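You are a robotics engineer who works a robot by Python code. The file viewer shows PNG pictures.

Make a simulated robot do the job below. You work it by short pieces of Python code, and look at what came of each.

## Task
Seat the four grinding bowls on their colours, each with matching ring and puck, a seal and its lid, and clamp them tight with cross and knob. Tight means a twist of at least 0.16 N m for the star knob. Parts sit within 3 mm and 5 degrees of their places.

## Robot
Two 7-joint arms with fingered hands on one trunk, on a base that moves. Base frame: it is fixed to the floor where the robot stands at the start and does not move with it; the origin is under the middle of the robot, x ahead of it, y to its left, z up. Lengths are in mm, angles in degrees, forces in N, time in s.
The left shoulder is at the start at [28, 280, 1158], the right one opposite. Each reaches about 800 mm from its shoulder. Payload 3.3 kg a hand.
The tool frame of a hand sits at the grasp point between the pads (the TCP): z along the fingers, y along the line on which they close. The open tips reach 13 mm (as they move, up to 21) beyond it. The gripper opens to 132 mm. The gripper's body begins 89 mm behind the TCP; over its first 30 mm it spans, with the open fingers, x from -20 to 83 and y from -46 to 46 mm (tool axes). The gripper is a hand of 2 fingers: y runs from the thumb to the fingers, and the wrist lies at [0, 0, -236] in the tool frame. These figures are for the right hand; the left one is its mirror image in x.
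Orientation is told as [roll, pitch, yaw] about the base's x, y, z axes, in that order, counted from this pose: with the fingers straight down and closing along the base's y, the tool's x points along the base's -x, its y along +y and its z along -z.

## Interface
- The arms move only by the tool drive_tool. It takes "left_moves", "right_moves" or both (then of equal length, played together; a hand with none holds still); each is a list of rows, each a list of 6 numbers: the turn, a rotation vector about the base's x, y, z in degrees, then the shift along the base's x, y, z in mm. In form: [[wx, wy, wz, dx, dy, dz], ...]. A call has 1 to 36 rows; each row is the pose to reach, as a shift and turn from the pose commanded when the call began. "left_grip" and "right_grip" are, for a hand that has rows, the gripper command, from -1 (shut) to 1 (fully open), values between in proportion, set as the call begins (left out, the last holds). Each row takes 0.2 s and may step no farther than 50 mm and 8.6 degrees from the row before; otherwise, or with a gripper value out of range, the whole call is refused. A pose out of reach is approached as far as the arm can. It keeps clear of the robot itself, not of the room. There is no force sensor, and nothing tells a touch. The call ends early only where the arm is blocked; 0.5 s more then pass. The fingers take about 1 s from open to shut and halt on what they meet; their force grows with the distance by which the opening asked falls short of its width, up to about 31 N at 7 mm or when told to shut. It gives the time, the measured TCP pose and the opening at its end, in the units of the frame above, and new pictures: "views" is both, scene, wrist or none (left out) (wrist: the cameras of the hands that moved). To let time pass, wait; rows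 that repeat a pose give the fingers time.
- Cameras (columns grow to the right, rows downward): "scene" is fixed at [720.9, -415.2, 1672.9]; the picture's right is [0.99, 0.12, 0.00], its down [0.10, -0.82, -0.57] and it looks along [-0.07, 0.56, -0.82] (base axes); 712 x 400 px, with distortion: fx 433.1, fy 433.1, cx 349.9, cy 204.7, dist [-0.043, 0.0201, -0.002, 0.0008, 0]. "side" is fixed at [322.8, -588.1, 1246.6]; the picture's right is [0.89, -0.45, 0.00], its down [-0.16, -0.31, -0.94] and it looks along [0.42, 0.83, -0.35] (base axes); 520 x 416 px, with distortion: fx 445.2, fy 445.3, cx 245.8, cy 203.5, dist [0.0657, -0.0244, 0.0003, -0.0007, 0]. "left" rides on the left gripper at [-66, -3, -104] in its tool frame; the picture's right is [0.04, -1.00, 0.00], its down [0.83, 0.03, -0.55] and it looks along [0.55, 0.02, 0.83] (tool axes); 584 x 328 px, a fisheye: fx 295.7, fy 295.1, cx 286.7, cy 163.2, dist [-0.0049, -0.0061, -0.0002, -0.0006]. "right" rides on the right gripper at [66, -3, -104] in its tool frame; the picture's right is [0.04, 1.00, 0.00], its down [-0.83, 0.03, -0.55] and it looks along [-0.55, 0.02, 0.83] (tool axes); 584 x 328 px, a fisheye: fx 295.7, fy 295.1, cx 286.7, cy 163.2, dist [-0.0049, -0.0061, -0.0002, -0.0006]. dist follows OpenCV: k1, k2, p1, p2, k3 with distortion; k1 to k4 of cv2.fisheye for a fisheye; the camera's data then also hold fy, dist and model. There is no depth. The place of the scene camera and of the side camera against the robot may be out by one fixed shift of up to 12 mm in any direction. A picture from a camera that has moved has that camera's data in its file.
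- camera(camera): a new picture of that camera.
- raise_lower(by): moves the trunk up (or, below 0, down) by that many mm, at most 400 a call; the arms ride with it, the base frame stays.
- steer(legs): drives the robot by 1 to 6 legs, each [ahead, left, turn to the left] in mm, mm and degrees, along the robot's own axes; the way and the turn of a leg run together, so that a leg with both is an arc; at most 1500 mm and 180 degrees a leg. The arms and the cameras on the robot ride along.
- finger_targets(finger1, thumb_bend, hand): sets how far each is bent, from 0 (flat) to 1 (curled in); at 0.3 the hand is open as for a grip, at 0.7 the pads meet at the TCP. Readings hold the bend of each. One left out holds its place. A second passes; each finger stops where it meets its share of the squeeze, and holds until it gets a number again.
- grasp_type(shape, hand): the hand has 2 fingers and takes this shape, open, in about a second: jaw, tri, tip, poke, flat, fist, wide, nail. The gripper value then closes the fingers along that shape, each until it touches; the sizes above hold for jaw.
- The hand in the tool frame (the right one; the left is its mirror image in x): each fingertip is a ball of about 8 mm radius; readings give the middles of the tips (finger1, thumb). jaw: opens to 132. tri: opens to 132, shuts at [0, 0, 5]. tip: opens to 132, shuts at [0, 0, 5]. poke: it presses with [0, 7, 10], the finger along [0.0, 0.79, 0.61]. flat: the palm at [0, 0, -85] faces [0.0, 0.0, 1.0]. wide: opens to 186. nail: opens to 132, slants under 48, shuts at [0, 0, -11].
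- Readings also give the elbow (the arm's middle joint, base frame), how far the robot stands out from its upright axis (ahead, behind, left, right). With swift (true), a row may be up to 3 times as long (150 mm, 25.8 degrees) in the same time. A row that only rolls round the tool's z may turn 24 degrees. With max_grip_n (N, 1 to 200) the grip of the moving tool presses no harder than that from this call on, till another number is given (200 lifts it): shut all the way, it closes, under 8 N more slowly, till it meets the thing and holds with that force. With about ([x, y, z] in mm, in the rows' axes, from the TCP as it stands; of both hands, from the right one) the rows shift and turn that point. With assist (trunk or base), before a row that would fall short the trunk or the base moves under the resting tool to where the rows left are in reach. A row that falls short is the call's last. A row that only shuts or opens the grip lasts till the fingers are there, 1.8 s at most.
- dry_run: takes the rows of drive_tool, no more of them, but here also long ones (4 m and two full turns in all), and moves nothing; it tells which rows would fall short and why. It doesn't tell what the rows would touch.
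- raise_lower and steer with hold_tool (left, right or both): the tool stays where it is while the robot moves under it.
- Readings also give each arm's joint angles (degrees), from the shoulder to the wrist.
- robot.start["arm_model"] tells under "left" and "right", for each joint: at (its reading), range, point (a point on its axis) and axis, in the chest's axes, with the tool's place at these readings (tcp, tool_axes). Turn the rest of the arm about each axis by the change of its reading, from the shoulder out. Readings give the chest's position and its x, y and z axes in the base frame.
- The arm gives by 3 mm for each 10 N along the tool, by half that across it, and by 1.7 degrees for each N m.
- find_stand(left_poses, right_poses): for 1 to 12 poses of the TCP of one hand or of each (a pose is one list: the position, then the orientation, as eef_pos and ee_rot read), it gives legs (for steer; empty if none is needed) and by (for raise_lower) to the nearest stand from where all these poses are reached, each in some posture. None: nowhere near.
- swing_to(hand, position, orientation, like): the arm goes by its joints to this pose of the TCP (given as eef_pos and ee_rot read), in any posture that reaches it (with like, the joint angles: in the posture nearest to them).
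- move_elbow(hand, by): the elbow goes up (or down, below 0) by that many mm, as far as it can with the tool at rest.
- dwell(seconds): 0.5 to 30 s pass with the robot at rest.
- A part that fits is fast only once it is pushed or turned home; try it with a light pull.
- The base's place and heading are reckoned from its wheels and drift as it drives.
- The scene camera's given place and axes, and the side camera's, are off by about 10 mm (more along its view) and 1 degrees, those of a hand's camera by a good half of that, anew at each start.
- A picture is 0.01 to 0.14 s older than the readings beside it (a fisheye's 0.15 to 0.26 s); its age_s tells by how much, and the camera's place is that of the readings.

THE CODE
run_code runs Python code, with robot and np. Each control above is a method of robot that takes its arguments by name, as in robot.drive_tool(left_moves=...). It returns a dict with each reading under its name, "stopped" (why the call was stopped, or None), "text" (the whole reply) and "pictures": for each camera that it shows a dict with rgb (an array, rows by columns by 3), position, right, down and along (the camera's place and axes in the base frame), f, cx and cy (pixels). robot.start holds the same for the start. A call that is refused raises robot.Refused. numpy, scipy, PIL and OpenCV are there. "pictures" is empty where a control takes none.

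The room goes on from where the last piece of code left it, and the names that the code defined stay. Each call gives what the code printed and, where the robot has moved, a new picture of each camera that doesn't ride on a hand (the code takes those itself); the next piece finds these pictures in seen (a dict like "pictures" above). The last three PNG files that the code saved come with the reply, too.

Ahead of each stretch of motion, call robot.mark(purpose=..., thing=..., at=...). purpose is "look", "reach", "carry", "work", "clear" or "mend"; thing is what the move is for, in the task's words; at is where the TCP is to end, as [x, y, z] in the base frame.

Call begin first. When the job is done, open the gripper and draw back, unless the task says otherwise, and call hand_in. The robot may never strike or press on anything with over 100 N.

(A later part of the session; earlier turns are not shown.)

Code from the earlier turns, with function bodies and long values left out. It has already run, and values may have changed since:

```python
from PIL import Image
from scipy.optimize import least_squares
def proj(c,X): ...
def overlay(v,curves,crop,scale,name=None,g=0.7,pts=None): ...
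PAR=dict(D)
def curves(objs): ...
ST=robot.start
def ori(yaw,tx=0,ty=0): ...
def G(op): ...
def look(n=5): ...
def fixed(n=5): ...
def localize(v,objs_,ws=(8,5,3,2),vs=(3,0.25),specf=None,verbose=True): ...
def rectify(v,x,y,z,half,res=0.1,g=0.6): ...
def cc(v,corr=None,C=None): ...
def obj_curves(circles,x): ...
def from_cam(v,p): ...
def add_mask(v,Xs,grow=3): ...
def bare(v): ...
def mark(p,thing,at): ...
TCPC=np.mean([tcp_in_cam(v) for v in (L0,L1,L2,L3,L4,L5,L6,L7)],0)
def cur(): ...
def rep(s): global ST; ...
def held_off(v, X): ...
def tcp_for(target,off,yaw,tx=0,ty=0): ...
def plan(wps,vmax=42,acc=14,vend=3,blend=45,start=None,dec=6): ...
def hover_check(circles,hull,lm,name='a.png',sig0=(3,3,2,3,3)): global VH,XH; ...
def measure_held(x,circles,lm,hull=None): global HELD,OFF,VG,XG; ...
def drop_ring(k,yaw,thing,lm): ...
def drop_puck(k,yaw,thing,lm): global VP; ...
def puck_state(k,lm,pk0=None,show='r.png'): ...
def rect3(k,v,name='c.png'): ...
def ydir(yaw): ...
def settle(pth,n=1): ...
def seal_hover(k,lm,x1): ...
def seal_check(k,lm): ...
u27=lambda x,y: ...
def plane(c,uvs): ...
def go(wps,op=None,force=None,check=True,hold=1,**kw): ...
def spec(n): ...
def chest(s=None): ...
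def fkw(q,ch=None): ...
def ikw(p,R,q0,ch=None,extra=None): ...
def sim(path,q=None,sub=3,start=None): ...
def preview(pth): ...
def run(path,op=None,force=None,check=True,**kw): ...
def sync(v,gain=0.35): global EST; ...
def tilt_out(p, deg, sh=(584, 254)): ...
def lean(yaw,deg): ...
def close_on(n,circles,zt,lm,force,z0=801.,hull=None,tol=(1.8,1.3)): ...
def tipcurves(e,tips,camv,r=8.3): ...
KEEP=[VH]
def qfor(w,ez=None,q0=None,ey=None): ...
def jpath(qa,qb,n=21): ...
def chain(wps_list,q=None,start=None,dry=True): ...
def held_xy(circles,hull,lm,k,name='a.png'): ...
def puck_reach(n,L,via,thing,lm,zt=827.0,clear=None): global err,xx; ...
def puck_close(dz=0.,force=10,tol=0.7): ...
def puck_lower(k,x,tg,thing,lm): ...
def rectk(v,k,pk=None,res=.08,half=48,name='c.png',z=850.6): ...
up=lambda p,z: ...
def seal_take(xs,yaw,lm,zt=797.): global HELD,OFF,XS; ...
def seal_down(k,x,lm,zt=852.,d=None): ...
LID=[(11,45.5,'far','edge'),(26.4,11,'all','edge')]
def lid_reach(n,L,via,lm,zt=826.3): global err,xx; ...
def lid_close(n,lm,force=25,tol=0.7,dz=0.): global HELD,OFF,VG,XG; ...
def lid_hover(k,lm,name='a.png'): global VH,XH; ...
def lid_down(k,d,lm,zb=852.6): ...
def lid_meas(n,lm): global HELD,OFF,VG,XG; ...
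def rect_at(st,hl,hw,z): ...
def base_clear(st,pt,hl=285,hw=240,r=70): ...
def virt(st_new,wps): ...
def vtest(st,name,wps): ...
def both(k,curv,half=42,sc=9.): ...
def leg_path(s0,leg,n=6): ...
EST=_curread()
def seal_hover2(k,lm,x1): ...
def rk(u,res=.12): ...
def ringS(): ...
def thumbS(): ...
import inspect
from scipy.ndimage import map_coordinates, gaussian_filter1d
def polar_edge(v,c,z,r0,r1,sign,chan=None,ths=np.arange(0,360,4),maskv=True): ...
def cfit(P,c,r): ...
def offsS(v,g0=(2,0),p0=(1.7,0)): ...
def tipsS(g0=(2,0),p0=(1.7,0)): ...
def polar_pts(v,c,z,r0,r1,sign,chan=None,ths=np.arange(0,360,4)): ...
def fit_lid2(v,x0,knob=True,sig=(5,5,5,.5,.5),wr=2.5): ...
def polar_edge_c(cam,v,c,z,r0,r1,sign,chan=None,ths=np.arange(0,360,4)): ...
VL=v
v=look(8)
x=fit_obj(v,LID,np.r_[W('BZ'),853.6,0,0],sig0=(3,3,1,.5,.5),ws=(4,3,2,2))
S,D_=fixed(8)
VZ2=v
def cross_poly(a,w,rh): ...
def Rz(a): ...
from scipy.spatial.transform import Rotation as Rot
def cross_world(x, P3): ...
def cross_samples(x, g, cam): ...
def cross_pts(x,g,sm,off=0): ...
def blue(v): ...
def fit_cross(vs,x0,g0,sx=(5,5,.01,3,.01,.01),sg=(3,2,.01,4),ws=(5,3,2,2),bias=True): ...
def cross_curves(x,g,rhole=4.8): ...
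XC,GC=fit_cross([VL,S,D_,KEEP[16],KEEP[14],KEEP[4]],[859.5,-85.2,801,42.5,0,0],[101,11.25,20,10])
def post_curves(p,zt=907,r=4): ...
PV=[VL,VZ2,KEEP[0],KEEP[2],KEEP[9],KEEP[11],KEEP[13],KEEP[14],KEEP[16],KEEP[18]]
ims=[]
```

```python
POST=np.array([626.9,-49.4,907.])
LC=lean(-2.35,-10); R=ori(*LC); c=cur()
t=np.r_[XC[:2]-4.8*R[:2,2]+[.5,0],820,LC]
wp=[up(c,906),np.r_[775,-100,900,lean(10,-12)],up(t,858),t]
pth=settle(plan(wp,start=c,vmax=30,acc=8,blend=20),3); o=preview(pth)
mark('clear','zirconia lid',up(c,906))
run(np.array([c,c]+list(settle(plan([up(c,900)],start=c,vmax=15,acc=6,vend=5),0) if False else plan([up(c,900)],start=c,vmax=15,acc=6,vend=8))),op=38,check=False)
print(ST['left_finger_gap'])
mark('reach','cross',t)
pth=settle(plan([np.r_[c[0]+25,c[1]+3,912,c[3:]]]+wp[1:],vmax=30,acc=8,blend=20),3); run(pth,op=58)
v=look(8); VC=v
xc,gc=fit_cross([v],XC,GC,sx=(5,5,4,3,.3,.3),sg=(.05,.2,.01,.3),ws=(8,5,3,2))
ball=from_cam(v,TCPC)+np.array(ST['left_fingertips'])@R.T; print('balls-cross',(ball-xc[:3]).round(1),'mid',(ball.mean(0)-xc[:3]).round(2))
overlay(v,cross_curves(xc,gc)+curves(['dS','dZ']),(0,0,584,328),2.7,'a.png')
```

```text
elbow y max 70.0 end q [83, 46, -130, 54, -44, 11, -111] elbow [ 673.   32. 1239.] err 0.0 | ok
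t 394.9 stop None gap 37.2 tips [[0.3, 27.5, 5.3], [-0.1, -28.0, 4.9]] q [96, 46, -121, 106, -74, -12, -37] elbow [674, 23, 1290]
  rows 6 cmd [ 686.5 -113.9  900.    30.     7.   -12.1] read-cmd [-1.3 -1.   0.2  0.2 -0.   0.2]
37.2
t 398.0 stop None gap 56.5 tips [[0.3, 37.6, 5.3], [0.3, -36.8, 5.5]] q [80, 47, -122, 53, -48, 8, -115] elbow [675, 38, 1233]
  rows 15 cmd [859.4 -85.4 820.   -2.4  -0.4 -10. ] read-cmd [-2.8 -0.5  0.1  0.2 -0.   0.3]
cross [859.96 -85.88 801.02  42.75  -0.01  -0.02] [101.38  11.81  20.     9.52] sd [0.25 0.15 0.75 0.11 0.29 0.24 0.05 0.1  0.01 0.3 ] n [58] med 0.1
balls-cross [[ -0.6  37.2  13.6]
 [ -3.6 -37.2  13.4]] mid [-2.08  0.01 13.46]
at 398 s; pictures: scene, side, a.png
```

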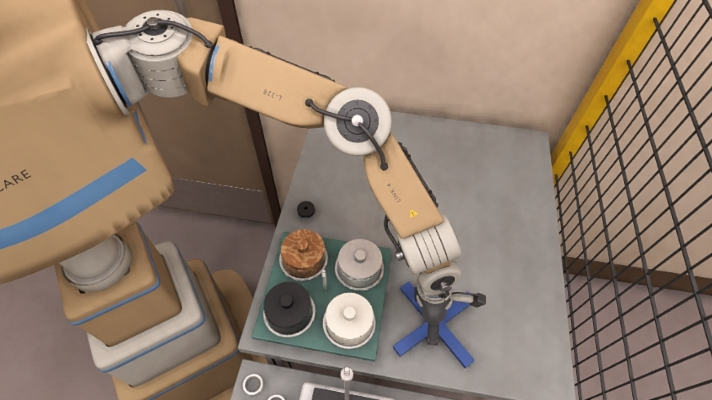

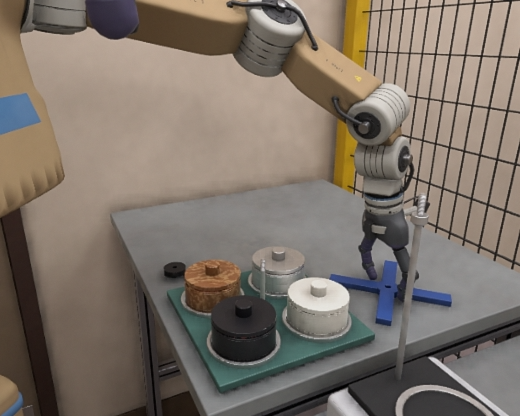

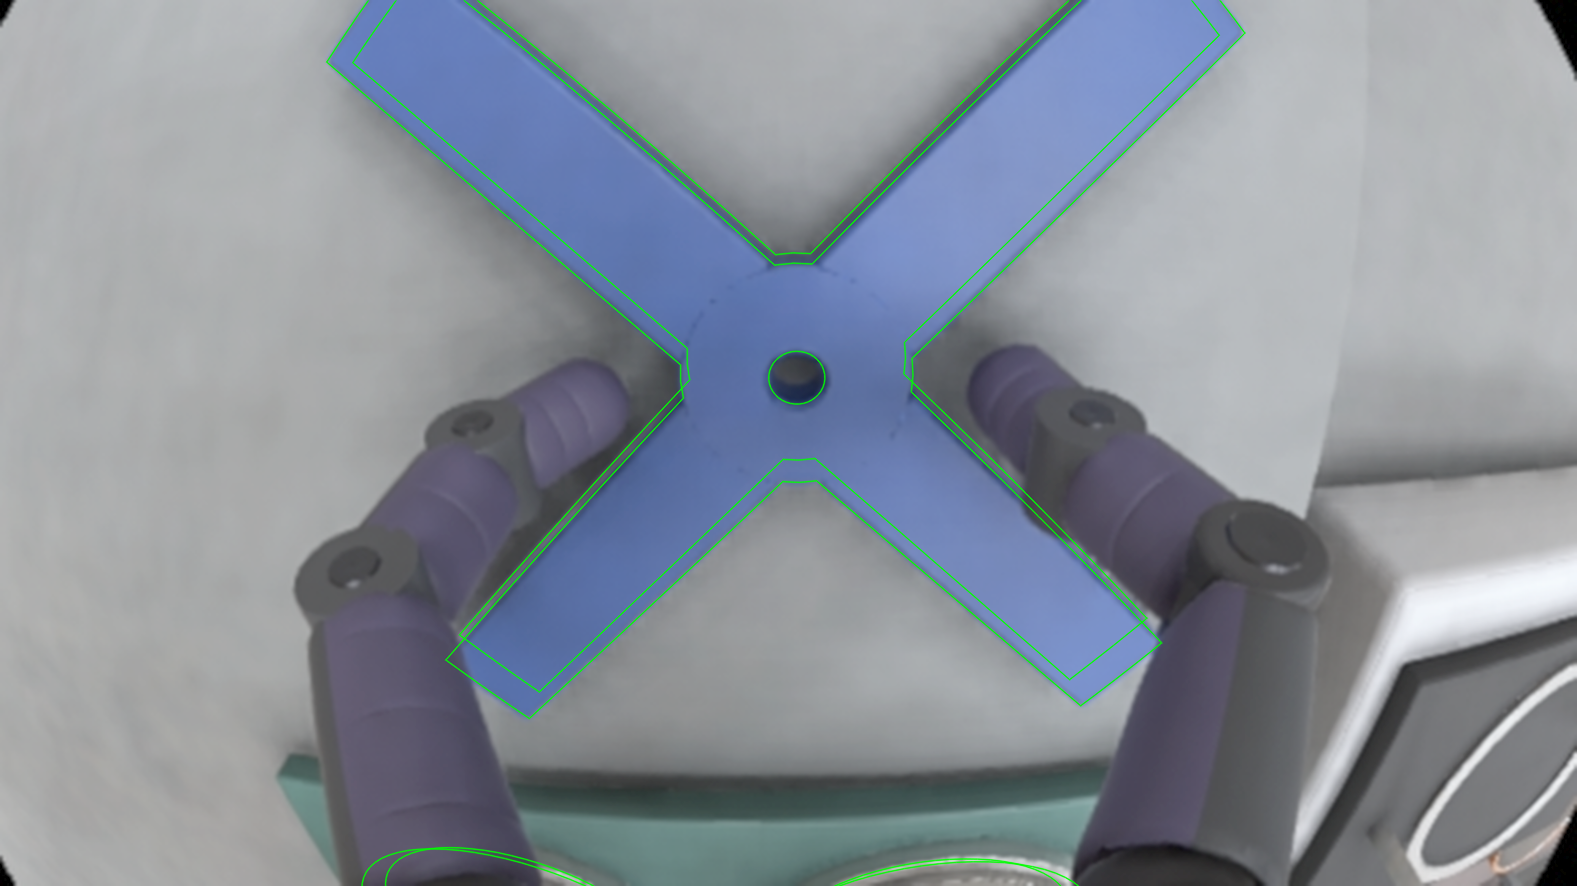

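```python
c=cur(); t=c+np.r_[1.9,0,-5.0,0,0,0]
run(np.array([c+.6*(t-c),t]),force=20,check=False)
run(np.array([t]*2),op=0,force=20,check=False)
if ST['left_finger_gap']>42: rep(robot.dwell(seconds=.6))
v=look(8)
xc,gc=fit_cross([v],xc,GC,sx=(5,5,4,3,1,1),sg=(.05,.2,.01,.3),ws=(6,4,3,2))
ball=from_cam(v,TCPC)+np.array(ST['left_fingertips'])@R.T; print('balls-cross',(ball-xc[:3]).round(1),'mid',(ball.mean(0)-xc[:3]).round(2))
overlay(v,cross_curves(xc,gc,5.3),(150,60,450,230),5,'a.png')
```

```text
t 398.7 stop None gap 56.7 tips [[0.1, 37.0, 4.1], [0.3, -36.8, 5.5]] q [79, 46, -123, 51, -47, 9, -116] elbow [672, 33, 1226]
  rows 2 cmd [861.3 -85.4 815.   -2.4  -0.4 -10. ] read-cmd [ 0.6 -0.1  0.5  0.2  0.1  0.3]
t 400.3 stop None gap 35.9 tips [[-0.3, 26.3, 4.9], [-0.1, -24.0, 3.6]] q [79, 46, -123, 51, -47, 9, -116] elbow [672, 33, 1226]
  rows 2 cmd [861.3 -85.4 815.   -2.4  -0.4 -10. ] read-cmd [-0.8 -0.4 -1.   0.1  0.1  0.3]
cross [859.59 -83.47 802.    42.93  -0.32  -0.05] [101.38  11.79  20.     9.51] sd [0.21 0.19 0.71 0.15 0.51 0.45 0.05 0.09 0.01 0.3 ] n [53] med 0.08
balls-cross [[  2.1  24.4   8.6]
 [ -0.4 -25.8   9.8]] mid [ 0.86 -0.69  9.18]
at 400 s; pictures: scene, side, a.png
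```

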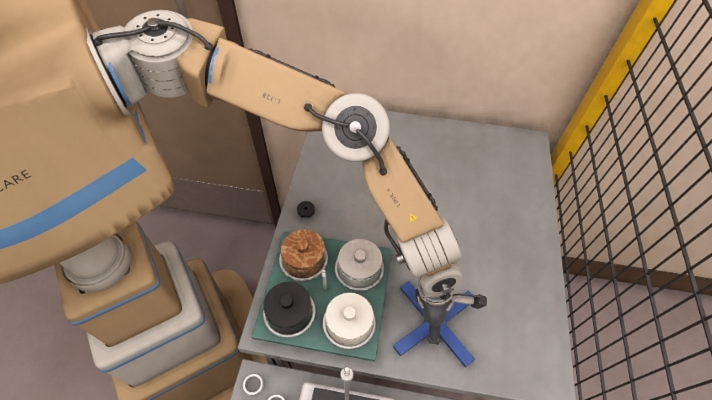

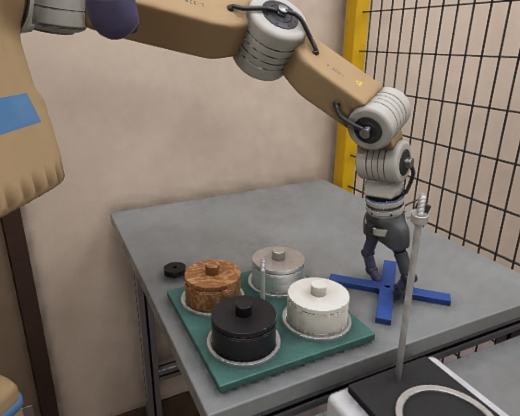

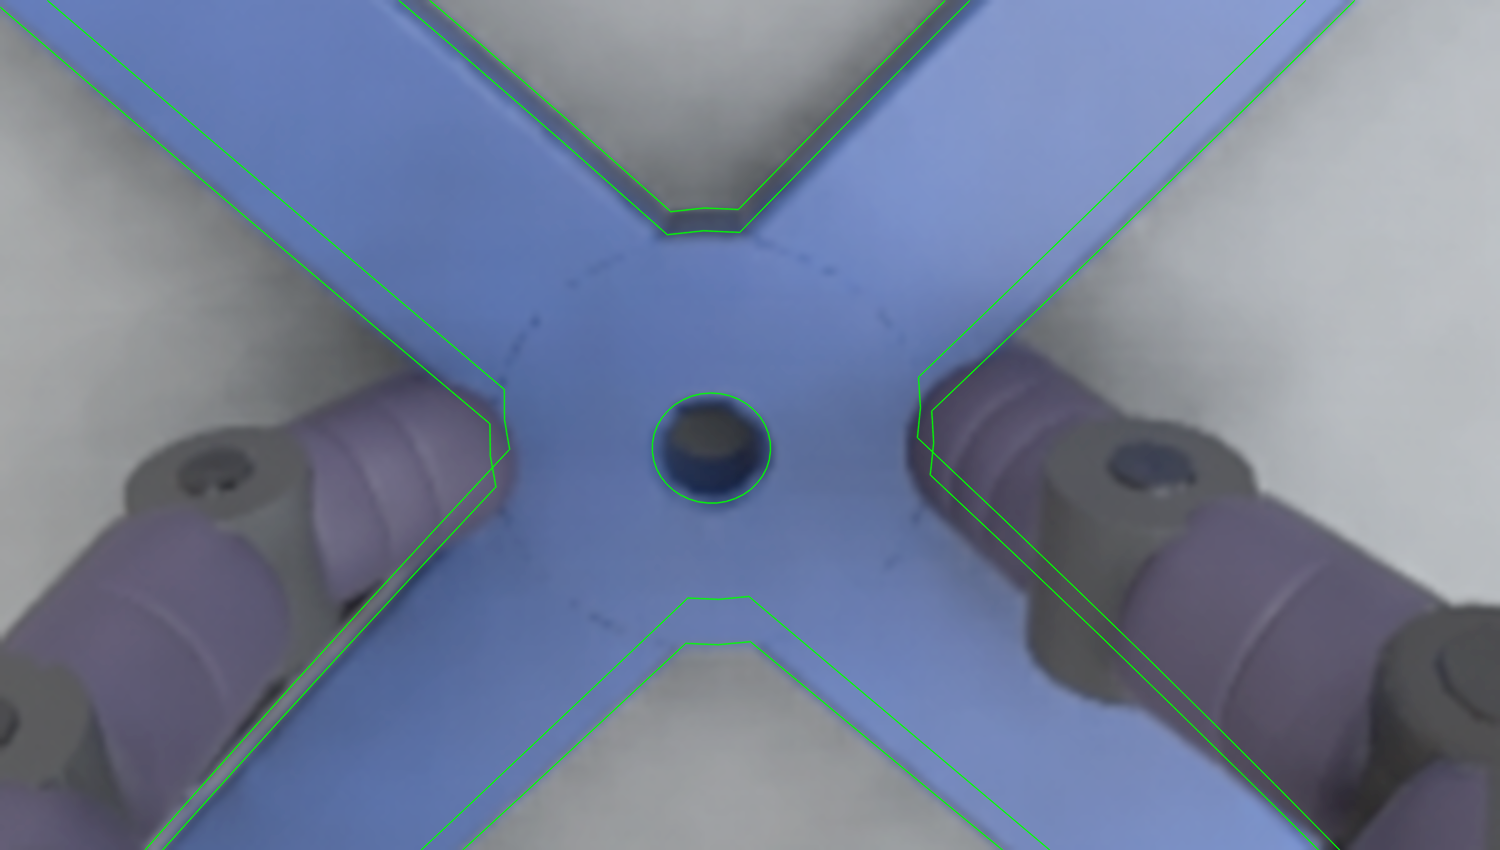

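```python
def cross_in_cam(v,x):
    Rm=Rot.from_rotvec(np.radians([x[4],x[5],0])).as_matrix()@Rz(x[3]); c=cc(v); return c['R']@(x[:3]-c['position']), c['R']@Rm
def cross_from_cam(v,h):
    c=cc(v); p=c['position']+c['R'].T@h[0]; Rm=c['R'].T@h[1]; n=Rm[:,2]; ax=np.cross([0,0,1],n); rv=ax/max(np.linalg.norm(ax),1e-9)*np.arcsin(np.linalg.norm(ax))
    Q=Rot.from_rotvec(-rv).as_matrix()@Rm; return np.r_[p,np.degrees(np.arctan2(Q[1,0],Q[0,0])),np.degrees(rv[:2])]
HC=cross_in_cam(v,xc)
c=cur(); mark('carry','cross',[626.9,-49.4,893])
go([up(c,842)],vmax=10,acc=4,hold=2)
v=look(8); x0=cross_from_cam(v,HC); print(x0.round(2))
xc,gc=fit_cross([v],x0,GC,sx=(3,3,4,3,4,4),sg=(.05,.2,.01,.3),ws=(6,4,3,2))
ball=from_cam(v,TCPC)+np.array(ST['left_fingertips'])@R.T; print('balls-cross',(ball-xc[:3]).round(1),'mid',(ball.mean(0)-xc[:3]).round(2))
S,D_=fixed(6); xf,gf=fit_cross([S,D_],xc,GC,sx=(3,3,4,3,4,4),sg=(.05,.2,.01,.3),ws=(4,3,2))
overlay(v,cross_curves(xc,gc,4.6),(60,0,524,328),3,'a.png')
q=proj(cc(D_),xc[:3])[0].round().astype(int); overlay(D_,[],(q[0]-80,q[1]-60,q[0]+80,q[1]+45),8,'b.png');
```

```text
t 401.6 stop None gap 34.3 tips [[-0.3, 26.3, 4.9], [0.2, -23.1, 5.0]] q [84, 49, -122, 56, -51, 7, -116] elbow [676, 44, 1245]
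  rows 6 cmd [861.3 -85.4 842.   -2.4  -0.4 -10. ] read-cmd [-1.7 -0.3 -0.1  0.2 -0.   0.3]
[861.08 -83.86 828.75  42.85  -0.42  -0.08]
cross [861.19 -83.34 828.3   42.91  -0.85  -0.2 ] [101.38  11.8   20.     9.51] sd [0.19 0.21 0.74 0.16 0.55 0.57 0.05 0.09 0.01 0.3 ] n [52] med 0.07
balls-cross [[  2.   23.9   9. ]
 [ -0.5 -25.4   8.8]] mid [ 0.73 -0.74  8.92]
cross [860.79 -82.6  827.82  42.88  -0.44  -0.46] [101.38  11.8   20.     9.55] sd [0.39 0.39 0.5  0.19 0.4  0.43 0.05 0.14 0.01 0.28] n [88, 107] med 0.1
at 402 s; pictures: scene, side, a.png, b.png
```

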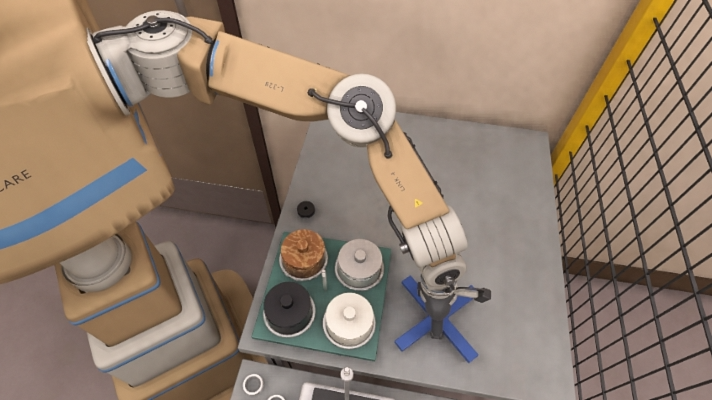

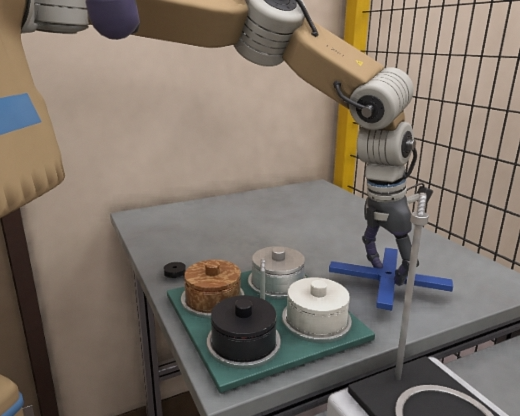

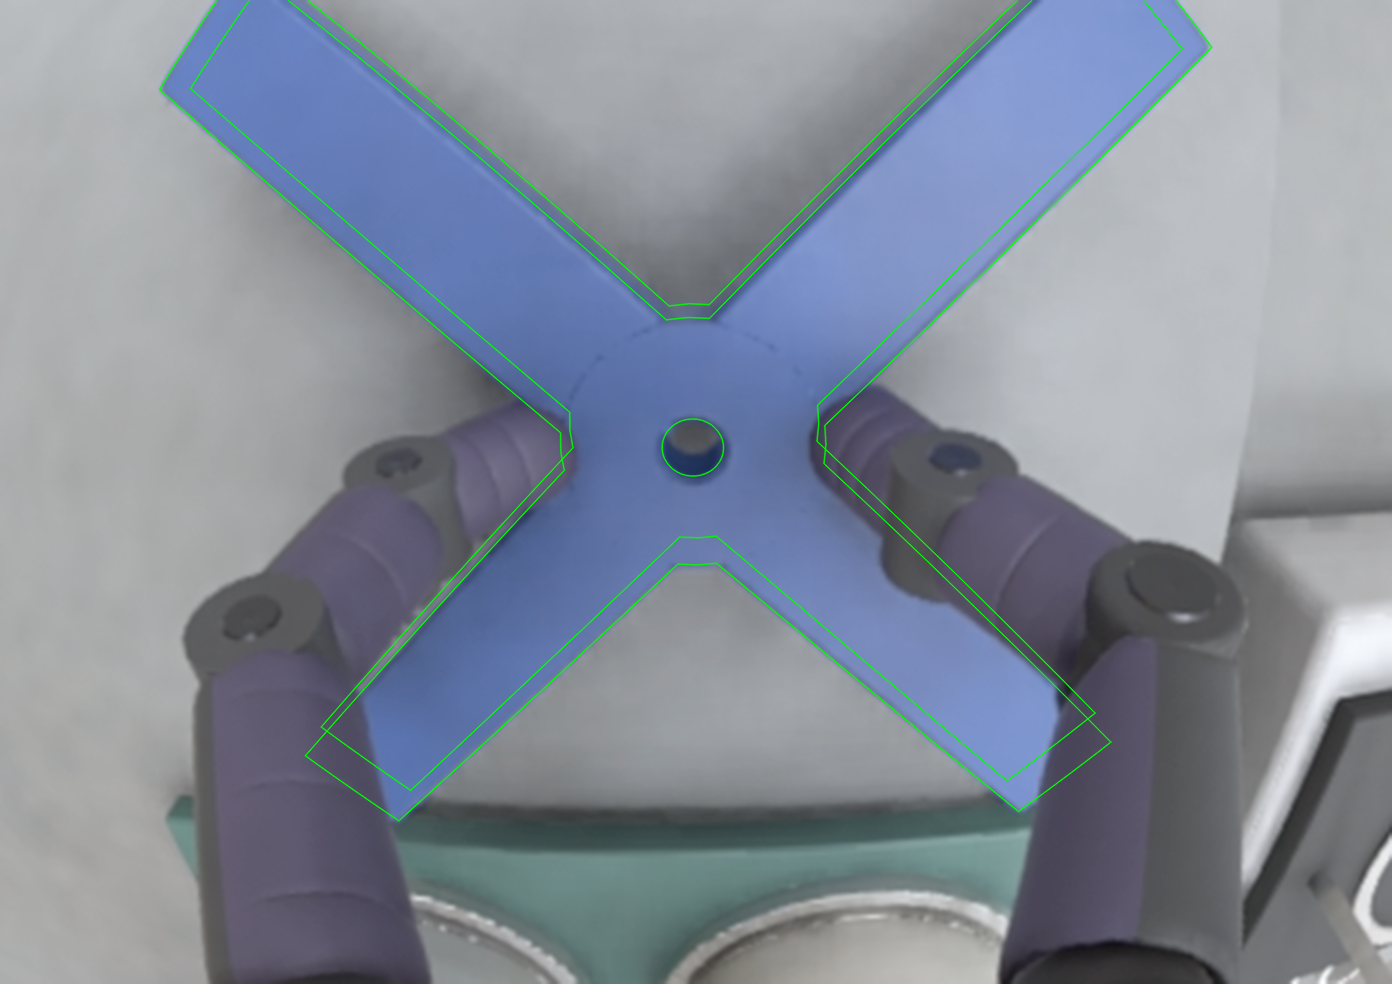

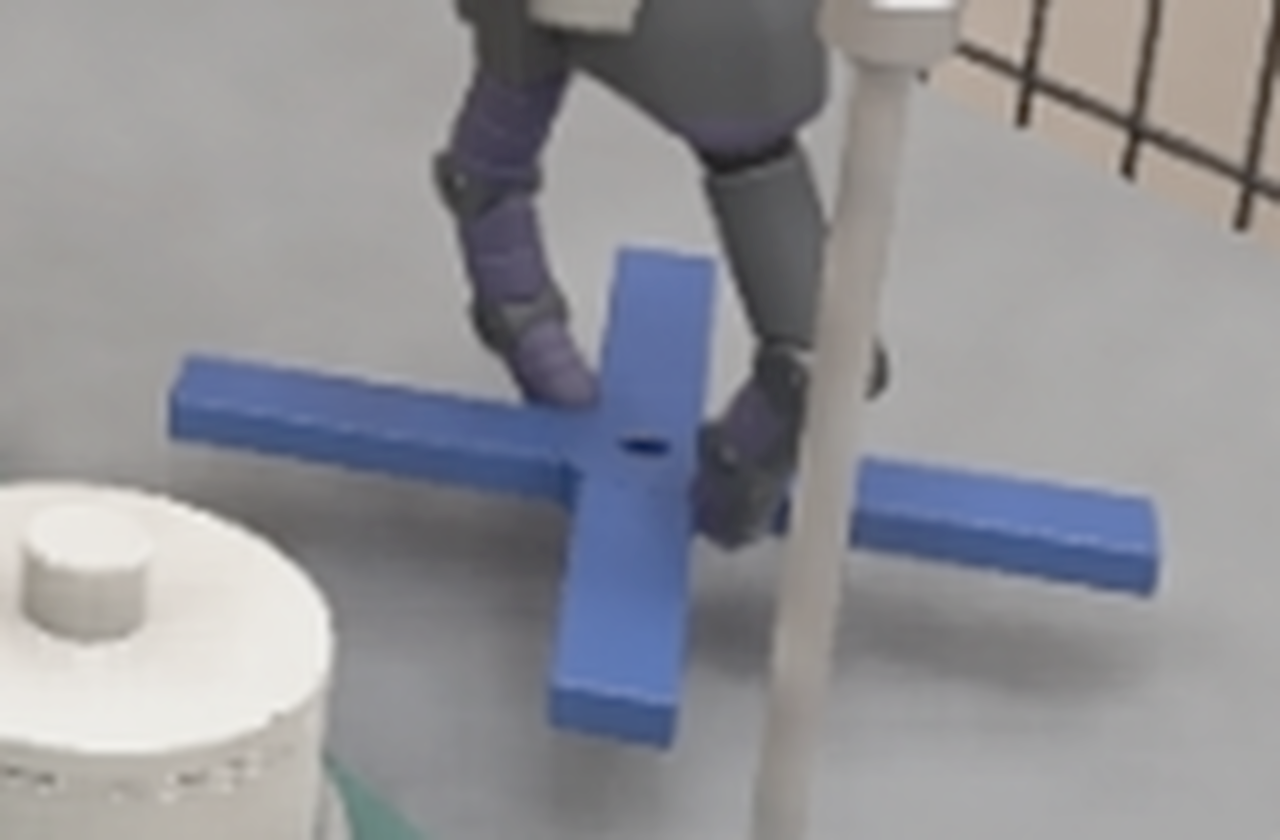

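```python
HC=cross_in_cam(v,xc); OFFC=held_off(v,xc); print(OFFC)
LP=[LC[0]-.3,LC[1]+.5,LC[2]+.3]
t=tcp_for([POST[0]+.8,POST[1],913.5],OFFC,*LP); c=cur(); print(t)
pth=settle(plan([np.r_[c[0]-5,c[1],905,LC],np.r_[800,-75,940,LC],np.r_[t[0]+10,t[1]-1,940,LP],t],vmax=24,acc=5,blend=22),3)
o=preview(pth); print(np.round(pth[:,:3]).tolist())
```

```text
[ 2.24589566  2.31156396 13.60675059]
[627.51582229 -51.83447327 927.26845871  -2.65         0.08996261  -9.69158993]
elbow y max 135.0 end q [100, 63, -120, 136, -77, -20, -59] elbow [ 682.  110. 1298.] err 0.0 | ok
[[861.0, -85.0, 847.0], [860.0, -85.0, 857.0], [859.0, -85.0, 871.0], [857.0, -85.0, 890.0], [847.0, -84.0, 909.0], [828.0, -80.0, 922.0], [809.0, -77.0, 934.0], [787.0, -73.0, 939.0], [764.0, -70.0, 940.0], [742.0, -67.0, 940.0], [719.0, -64.0, 940.0], [696.0, -61.0, 940.0], [674.0, -58.0, 940.0], [653.0, -55.0, 940.0], [638.0, -53.0, 937.0], [630.0, -52.0, 931.0], [628.0, -52.0, 927.0], [628.0, -52.0, 927.0], [628.0, -52.0, 927.0], [628.0, -52.0, 927.0]]
at 402 s; pictures: scene, side
```

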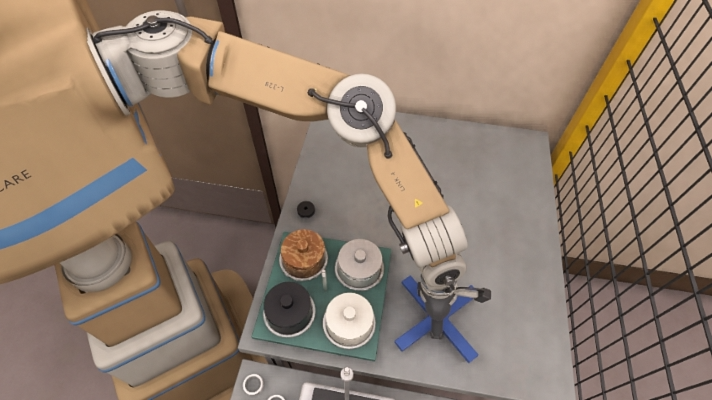

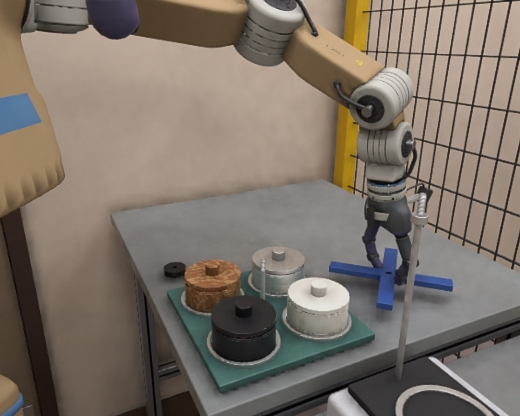

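```python
run(pth)
lmD=['dS','dA','dZ','dN']
def cross_hover(zoomname='b.png'):
    global VX,XX_
    v=look(8); x0=cross_from_cam(v,HC); add_mask(v,cross_hull(x0),grow=3); localize(v,lmD,ws=(6,4,2,2),vs=(3,.25)); x0=cross_from_cam(v,HC); print('pred',x0.round(2),'TCPcam-EST',(from_cam(v,TCPC)-EST[:3]).round(1))
    xc,gc=fit_cross([bare(v)],x0,GC,sx=(2,2,2,2,2,2),sg=(.05,.2,.01,.3),ws=(4,3,2))
    S,D_=fixed(6); xf,gf=fit_cross([S,D_],xc,GC,sx=(3,3,4,3,4,4),sg=(.05,.2,.01,.3),ws=(4,3,2))
    print('hole-post: pred',(x0[:3]-POST).round(2),'hand',(xc[:3]-POST).round(2),'fixed',(xf[:3]-POST).round(2))
    overlay(v,cross_curves(xc,gc,4.6)+curves(lmD),(0,0,584,328),2.7,'a.png')
    q=proj(cc(v),xc[:3]+[0,0,7])[0].round().astype(int); im1=overlay(v,cross_curves(xc,gc,4.6)[2:]+[(*POST,3.2),(*xc[:3],4.6)],(q[0]-20,q[1]-20,q[0]+20,q[1]+20),18); im0=overlay(v,[],(q[0]-20,q[1]-20,q[0]+20,q[1]+20),18)
    Image.fromarray(np.hstack([im0,im1])).save(zoomname); VX,XX_=v,xc; return xc,xf
```

```text
t 405.7 stop None gap 33.9 tips [[-0.3, 26.3, 4.9], [0.2, -23.1, 5.0]] q [100, 62, -120, 136, -77, -20, -59] elbow [680, 110, 1299]
  rows 20 cmd [627.5 -51.8 927.3  -2.6   0.1  -9.7] read-cmd [-1.5 -1.2  2.  -0.1 -0.3  0.3]
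at 406 s; pictures: scene, side
```

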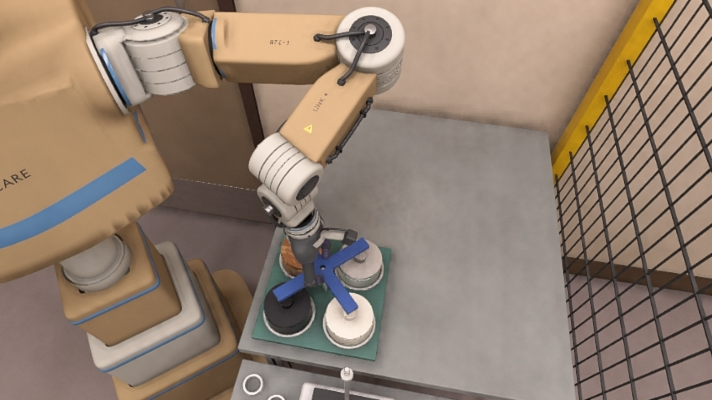

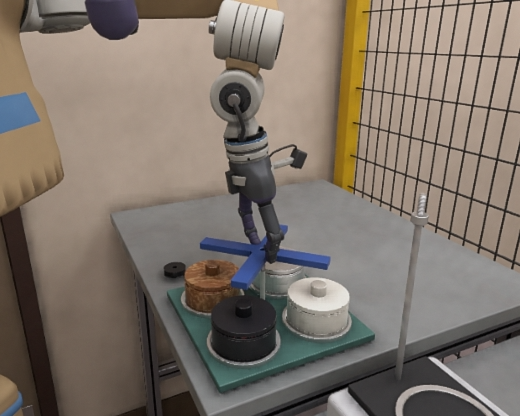

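```python
def cross_mask(v,x):
    for k in range(2):
        P=np.array([[sx*103,sy*13,z] for sx in(-1,1) for sy in(-1,1) for z in(0,10)],float); Q=np.vstack([np.linspace(a,b,10) for a in P for b in P])
        for lo,hi in((-104,-50),(-60,5),(-5,60),(50,104)):
            q=Q[(Q[:,0]>=lo)&(Q[:,0]<=hi)]; add_mask(v,[cross_world(x+np.r_[0,0,0,90*k,0,0],q)],grow=3)
def cross_hover(zoomname='b.png'):
    global VX,XX_
    v=look(8); x0=cross_from_cam(v,HC); cross_mask(v,x0); localize(v,lmD,ws=(6,4,2,2),vs=(3,.25)); x0=cross_from_cam(v,HC); print('pred',x0.round(2),'TCPcam-EST',(from_cam(v,TCPC)-EST[:3]).round(1))
    xc,gc=fit_cross([bare(v)],x0,GC,sx=(2,2,2,2,2,2),sg=(.05,.2,.01,.3),ws=(4,3,2))
    S,D_=fixed(6); xf,gf=fit_cross([S,D_],xc,GC,sx=(3,3,4,3,4,4),sg=(.05,.2,.01,.3),ws=(4,3,2))
    print('hole-post: pred',(x0[:3]-POST).round(2),'hand',(xc[:3]-POST).round(2),'fixed',(xf[:3]-POST).round(2))
    overlay(v,cross_curves(xc,gc,4.6)+curves(lmD),(0,0,584,328),2.7,'a.png')
    q=proj(cc(v),xc[:3]+[0,0,7])[0].round().astype(int); im1=overlay(v,cross_curves(xc,gc,4.6)[2:]+[(*POST,3.2),(*xc[:3],4.6)],(q[0]-20,q[1]-20,q[0]+20,q[1]+20),18); im0=overlay(v,[],(q[0]-20,q[1]-20,q[0]+20,q[1]+20),18)
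    Image.fromarray(np.hstack([im0,im1])).save(zoomname); VX,XX_=v,xc; return xc,xf
xc,xf=cross_hover()
```

```text
loc e [-1.01 -0.26 -0.44 -0.02  0.05 -0.02] world shift [0.5  0.97 0.3 ]
pred [625.89 -49.78 914.09  42.5   -0.48   0.1 ] TCPcam-EST [-1.8 -0.3  0.6]
cross [625.6  -49.69 914.21  42.51  -0.74   0.26] [101.38  11.75  20.     9.5 ] sd [0.19 0.2  0.68 0.16 0.54 0.52 0.05 0.1  0.01 0.29] n [48] med 0.1
cross [626.08 -49.51 913.52  42.23  -0.13  -0.17] [101.38  11.82  20.     9.57] sd [0.42 0.61 0.48 0.34 0.3  0.43 0.05 0.16 0.01 0.27] n [81, 92] med 0.12
hole-post: pred [-1.01 -0.38  7.09] hand [-1.3  -0.29  7.21] fixed [-0.82 -0.11  6.52]
at 406 s; pictures: a.png, b.png
```

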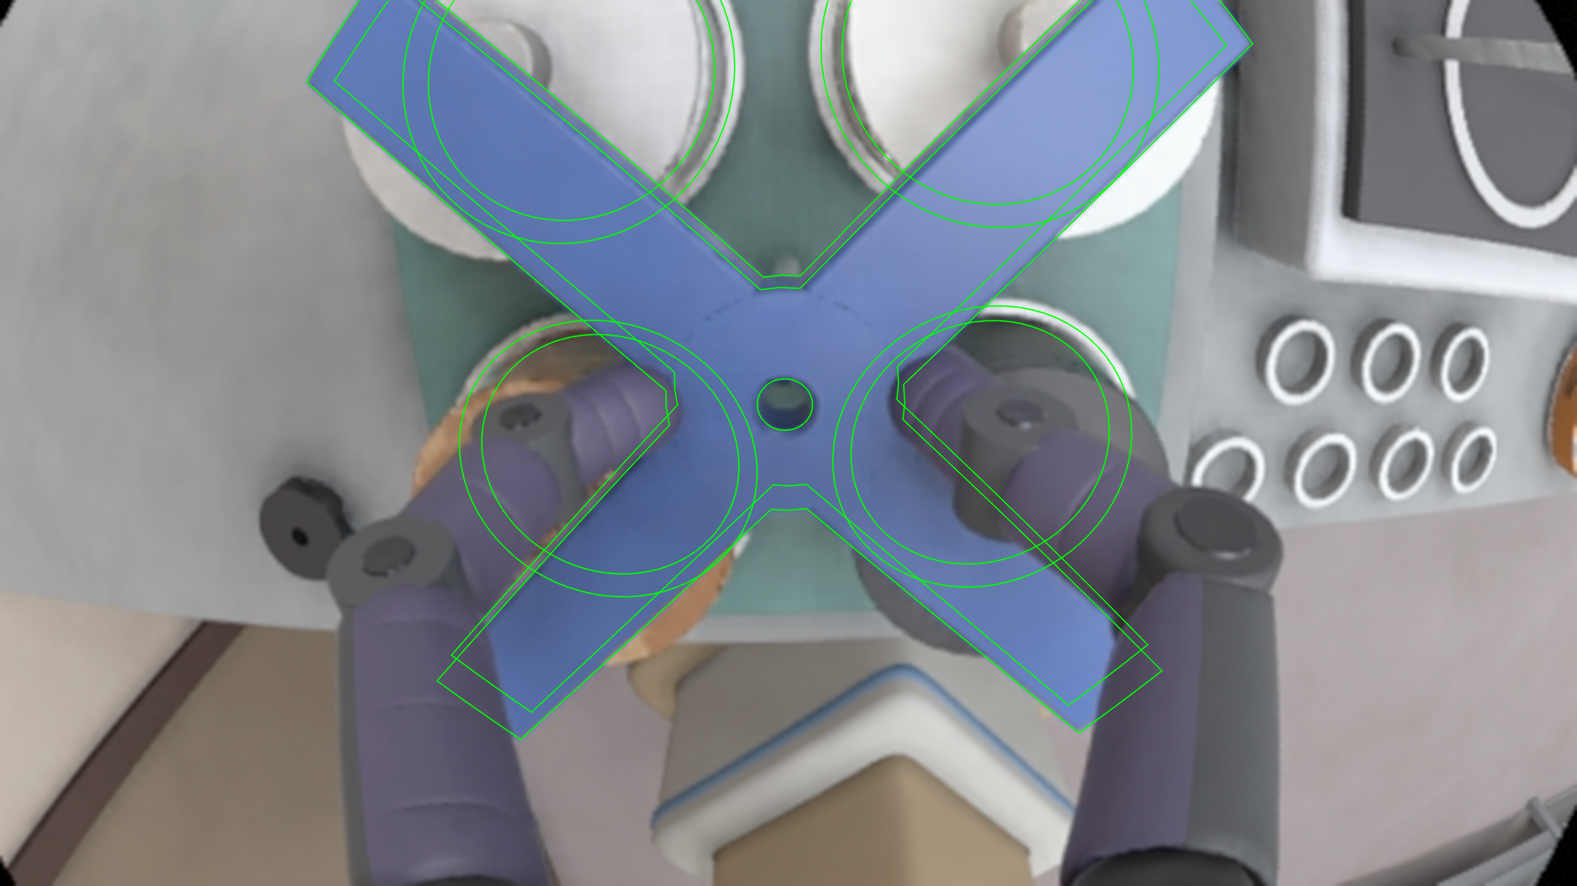

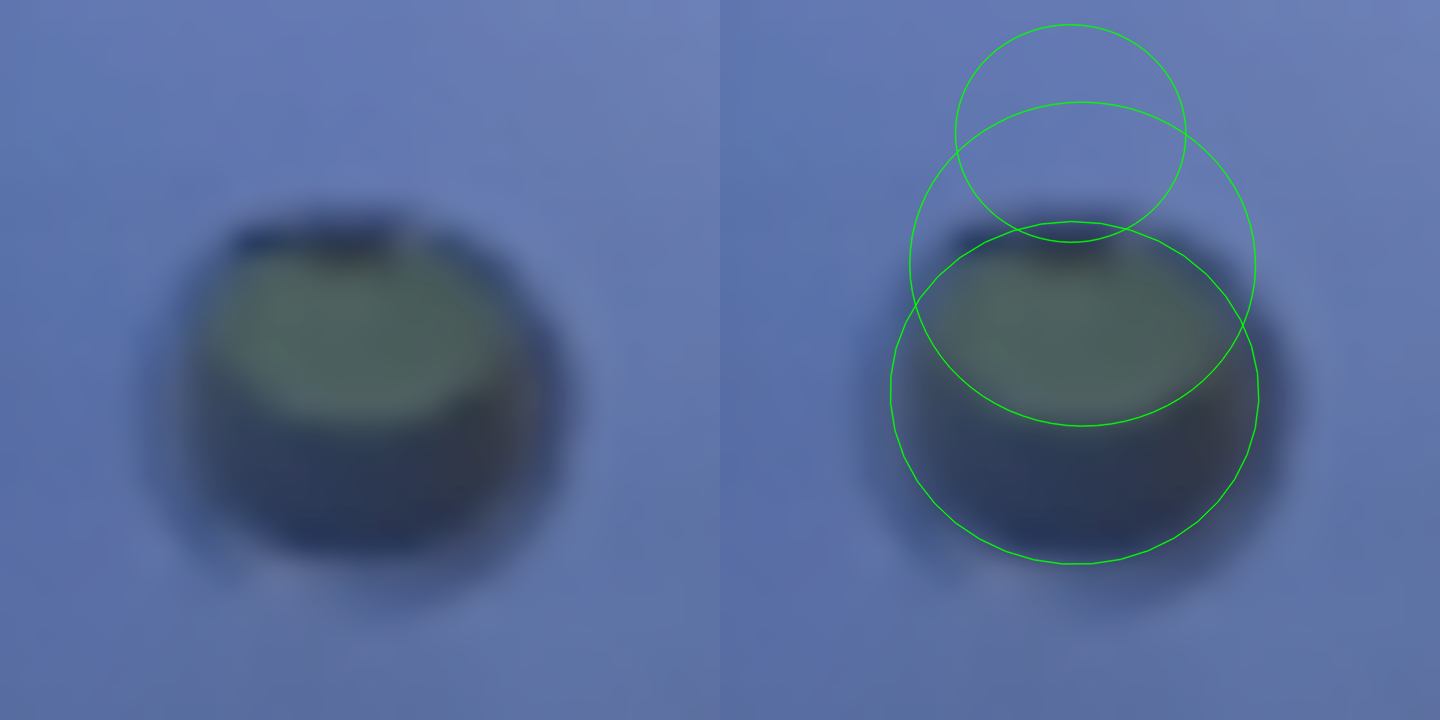

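```python
c=cur(); t=c+np.r_[1.1,0.3,-9.5,0,0,0]
go([up(t,c[2]-3),t],vmax=4,acc=3,blend=1,hold=2,check=False)
xc,xf=cross_hover()
```

```text
t 406.8 stop None gap 33.9 tips [[-0.3, 26.3, 4.9], [0.2, -23.1, 5.0]] q [98, 63, -120, 134, -75, -22, -61] elbow [676, 110, 1294]
  rows 5 cmd [628.6 -51.5 917.8  -2.6   0.1  -9.7] read-cmd [-0.8 -1.3  0.3 -0.1 -0.3  0.3]
loc e [ 0.18 -1.03 -0.66 -0.04  0.01  0.02] world shift [ 1.19 -0.28  0.18]
pred [627.92 -48.99 905.23  42.45  -0.48   0.04] TCPcam-EST [-0.9  0.2  1.2]
cross [627.2  -48.92 904.99  42.18  -0.62   1.39] [101.38  11.79  20.     9.5 ] sd [0.2  0.21 0.7  0.16 0.55 0.53 0.05 0.1  0.01 0.3 ] n [52] med 0.12
cross [627.76 -48.89 904.19  41.99  -0.19   1.18] [101.38  11.84  20.     9.58] sd [0.43 0.62 0.5  0.33 0.3  0.42 0.05 0.16 0.01 0.27] n [81, 91] med 0.13
hole-post: pred [ 1.02  0.41 -1.77] hand [ 0.3   0.48 -2.01] fixed [ 0.86  0.51 -2.81]
at 407 s; pictures: scene, side, a.png, b.png
```

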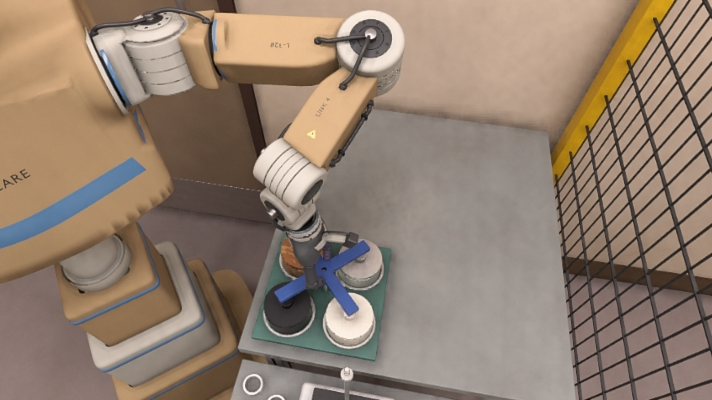

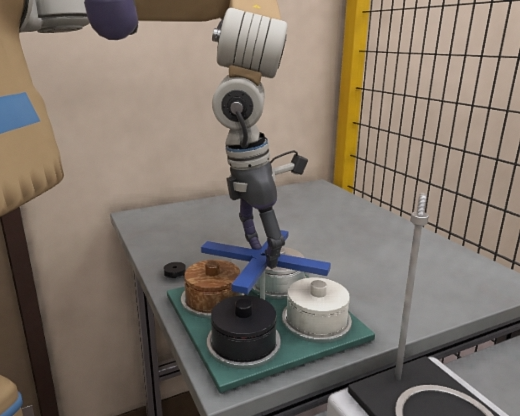

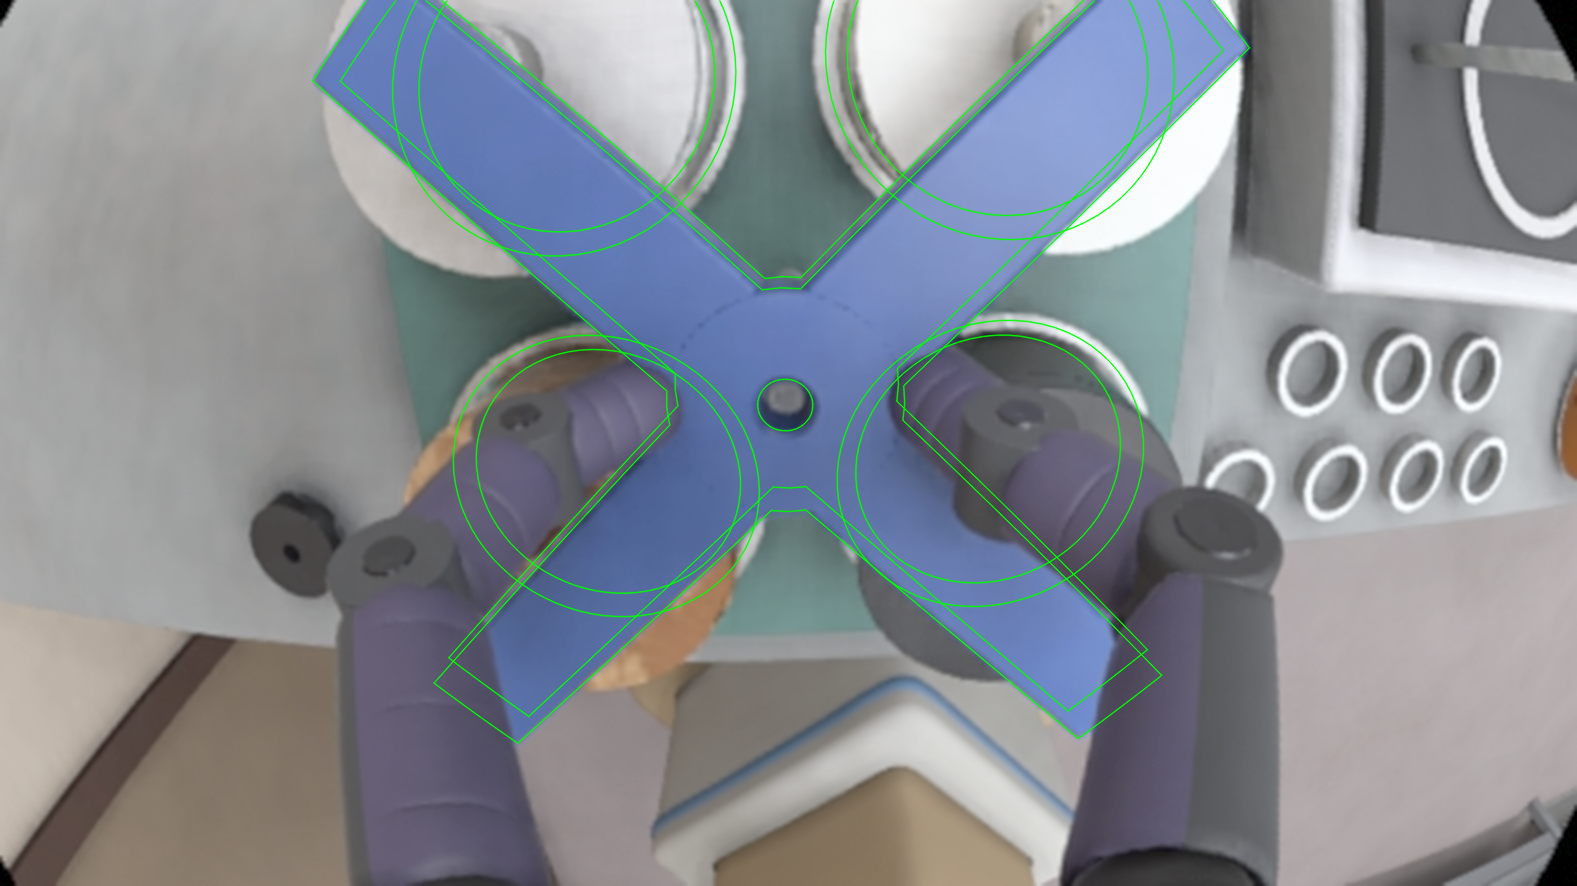

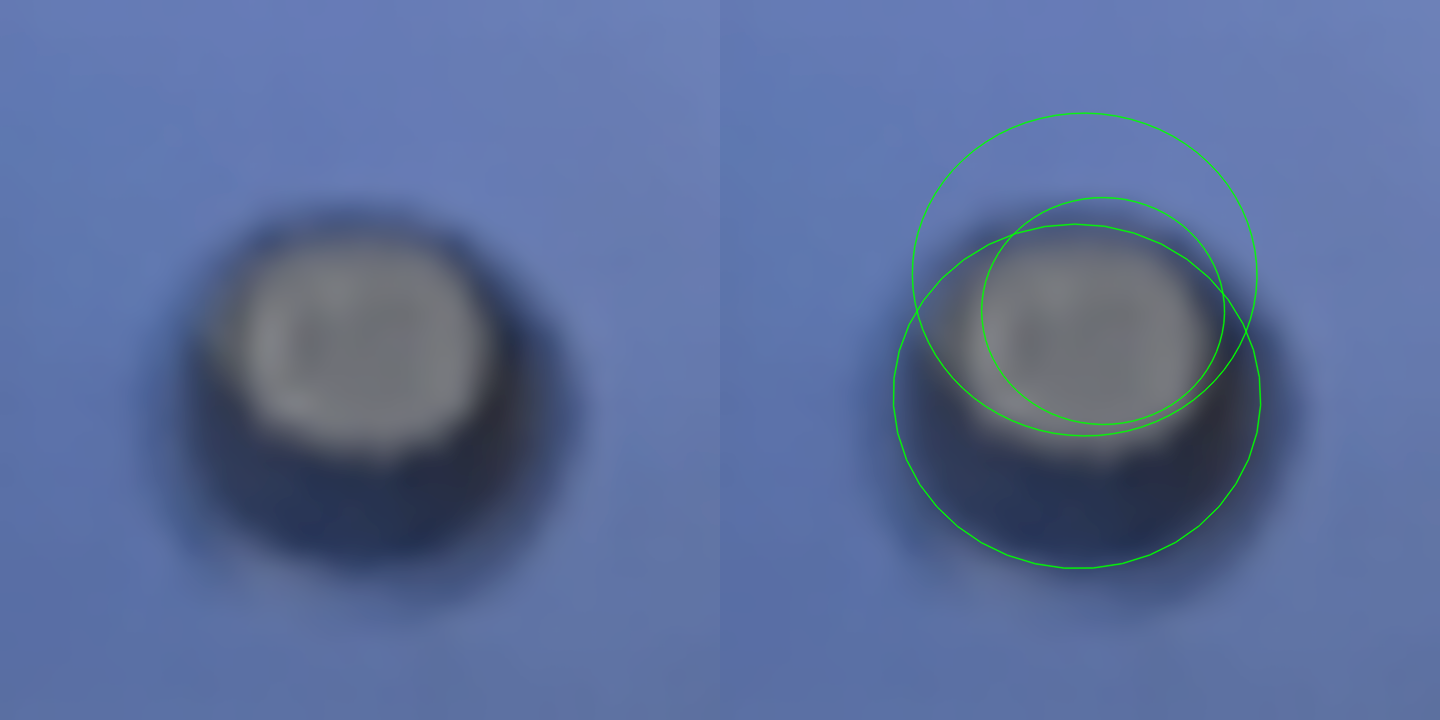

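```python
c=cur(); t=c+np.r_[-0.9,-0.2,-25.3,0.3,0.2,-0.9]
go([np.r_[t[:2],c[2]-5,t[3:]],t],vmax=6,acc=3,blend=1,hold=2,check=False)
xc,xf=cross_hover()
S,D_=fixed(8); q=proj(cc(D_),[627,-49,870])[0].round().astype(int); overlay(D_,[],(q[0]-95,q[1]-60,q[0]+95,q[1]+70),8,'b.png');
```

```text
t 408.4 stop None gap 34.3 tips [[-0.3, 26.3, 4.9], [0.2, -23.1, 5.0]] q [96, 60, -124, 131, -70, -26, -61] elbow [678, 95, 1288]
  rows 7 cmd [627.7 -51.7 892.5  -2.4   0.3 -10.6] read-cmd [-1.  -1.3  1.5 -0.1 -0.2  0.2]
loc e [-1.99  0.01  0.24 -0.02  0.05  0.03] world shift [ 0.04  1.99 -0.18]
pred [627.07 -50.07 880.93  42.89  -0.31  -0.76] TCPcam-EST [-1.  -0.8  2.2]
cross [626.57 -49.97 881.47  42.86  -0.08   0.16] [101.38  11.78  20.     9.52] sd [0.2  0.22 0.71 0.16 0.55 0.56 0.05 0.1  0.01 0.3 ] n [49] med 0.11
cross [627.08 -49.7  881.68  42.59   0.07  -0.16] [101.38  11.85  20.     9.57] sd [0.44 0.66 0.56 0.38 0.39 0.6  0.05 0.17 0.01 0.28] n [81, 93] med 0.15
hole-post: pred [  0.17  -0.67 -26.07] hand [ -0.33  -0.57 -25.53] fixed [  0.18  -0.3  -25.32]
at 408 s; pictures: scene, side, a.png, b.png
```

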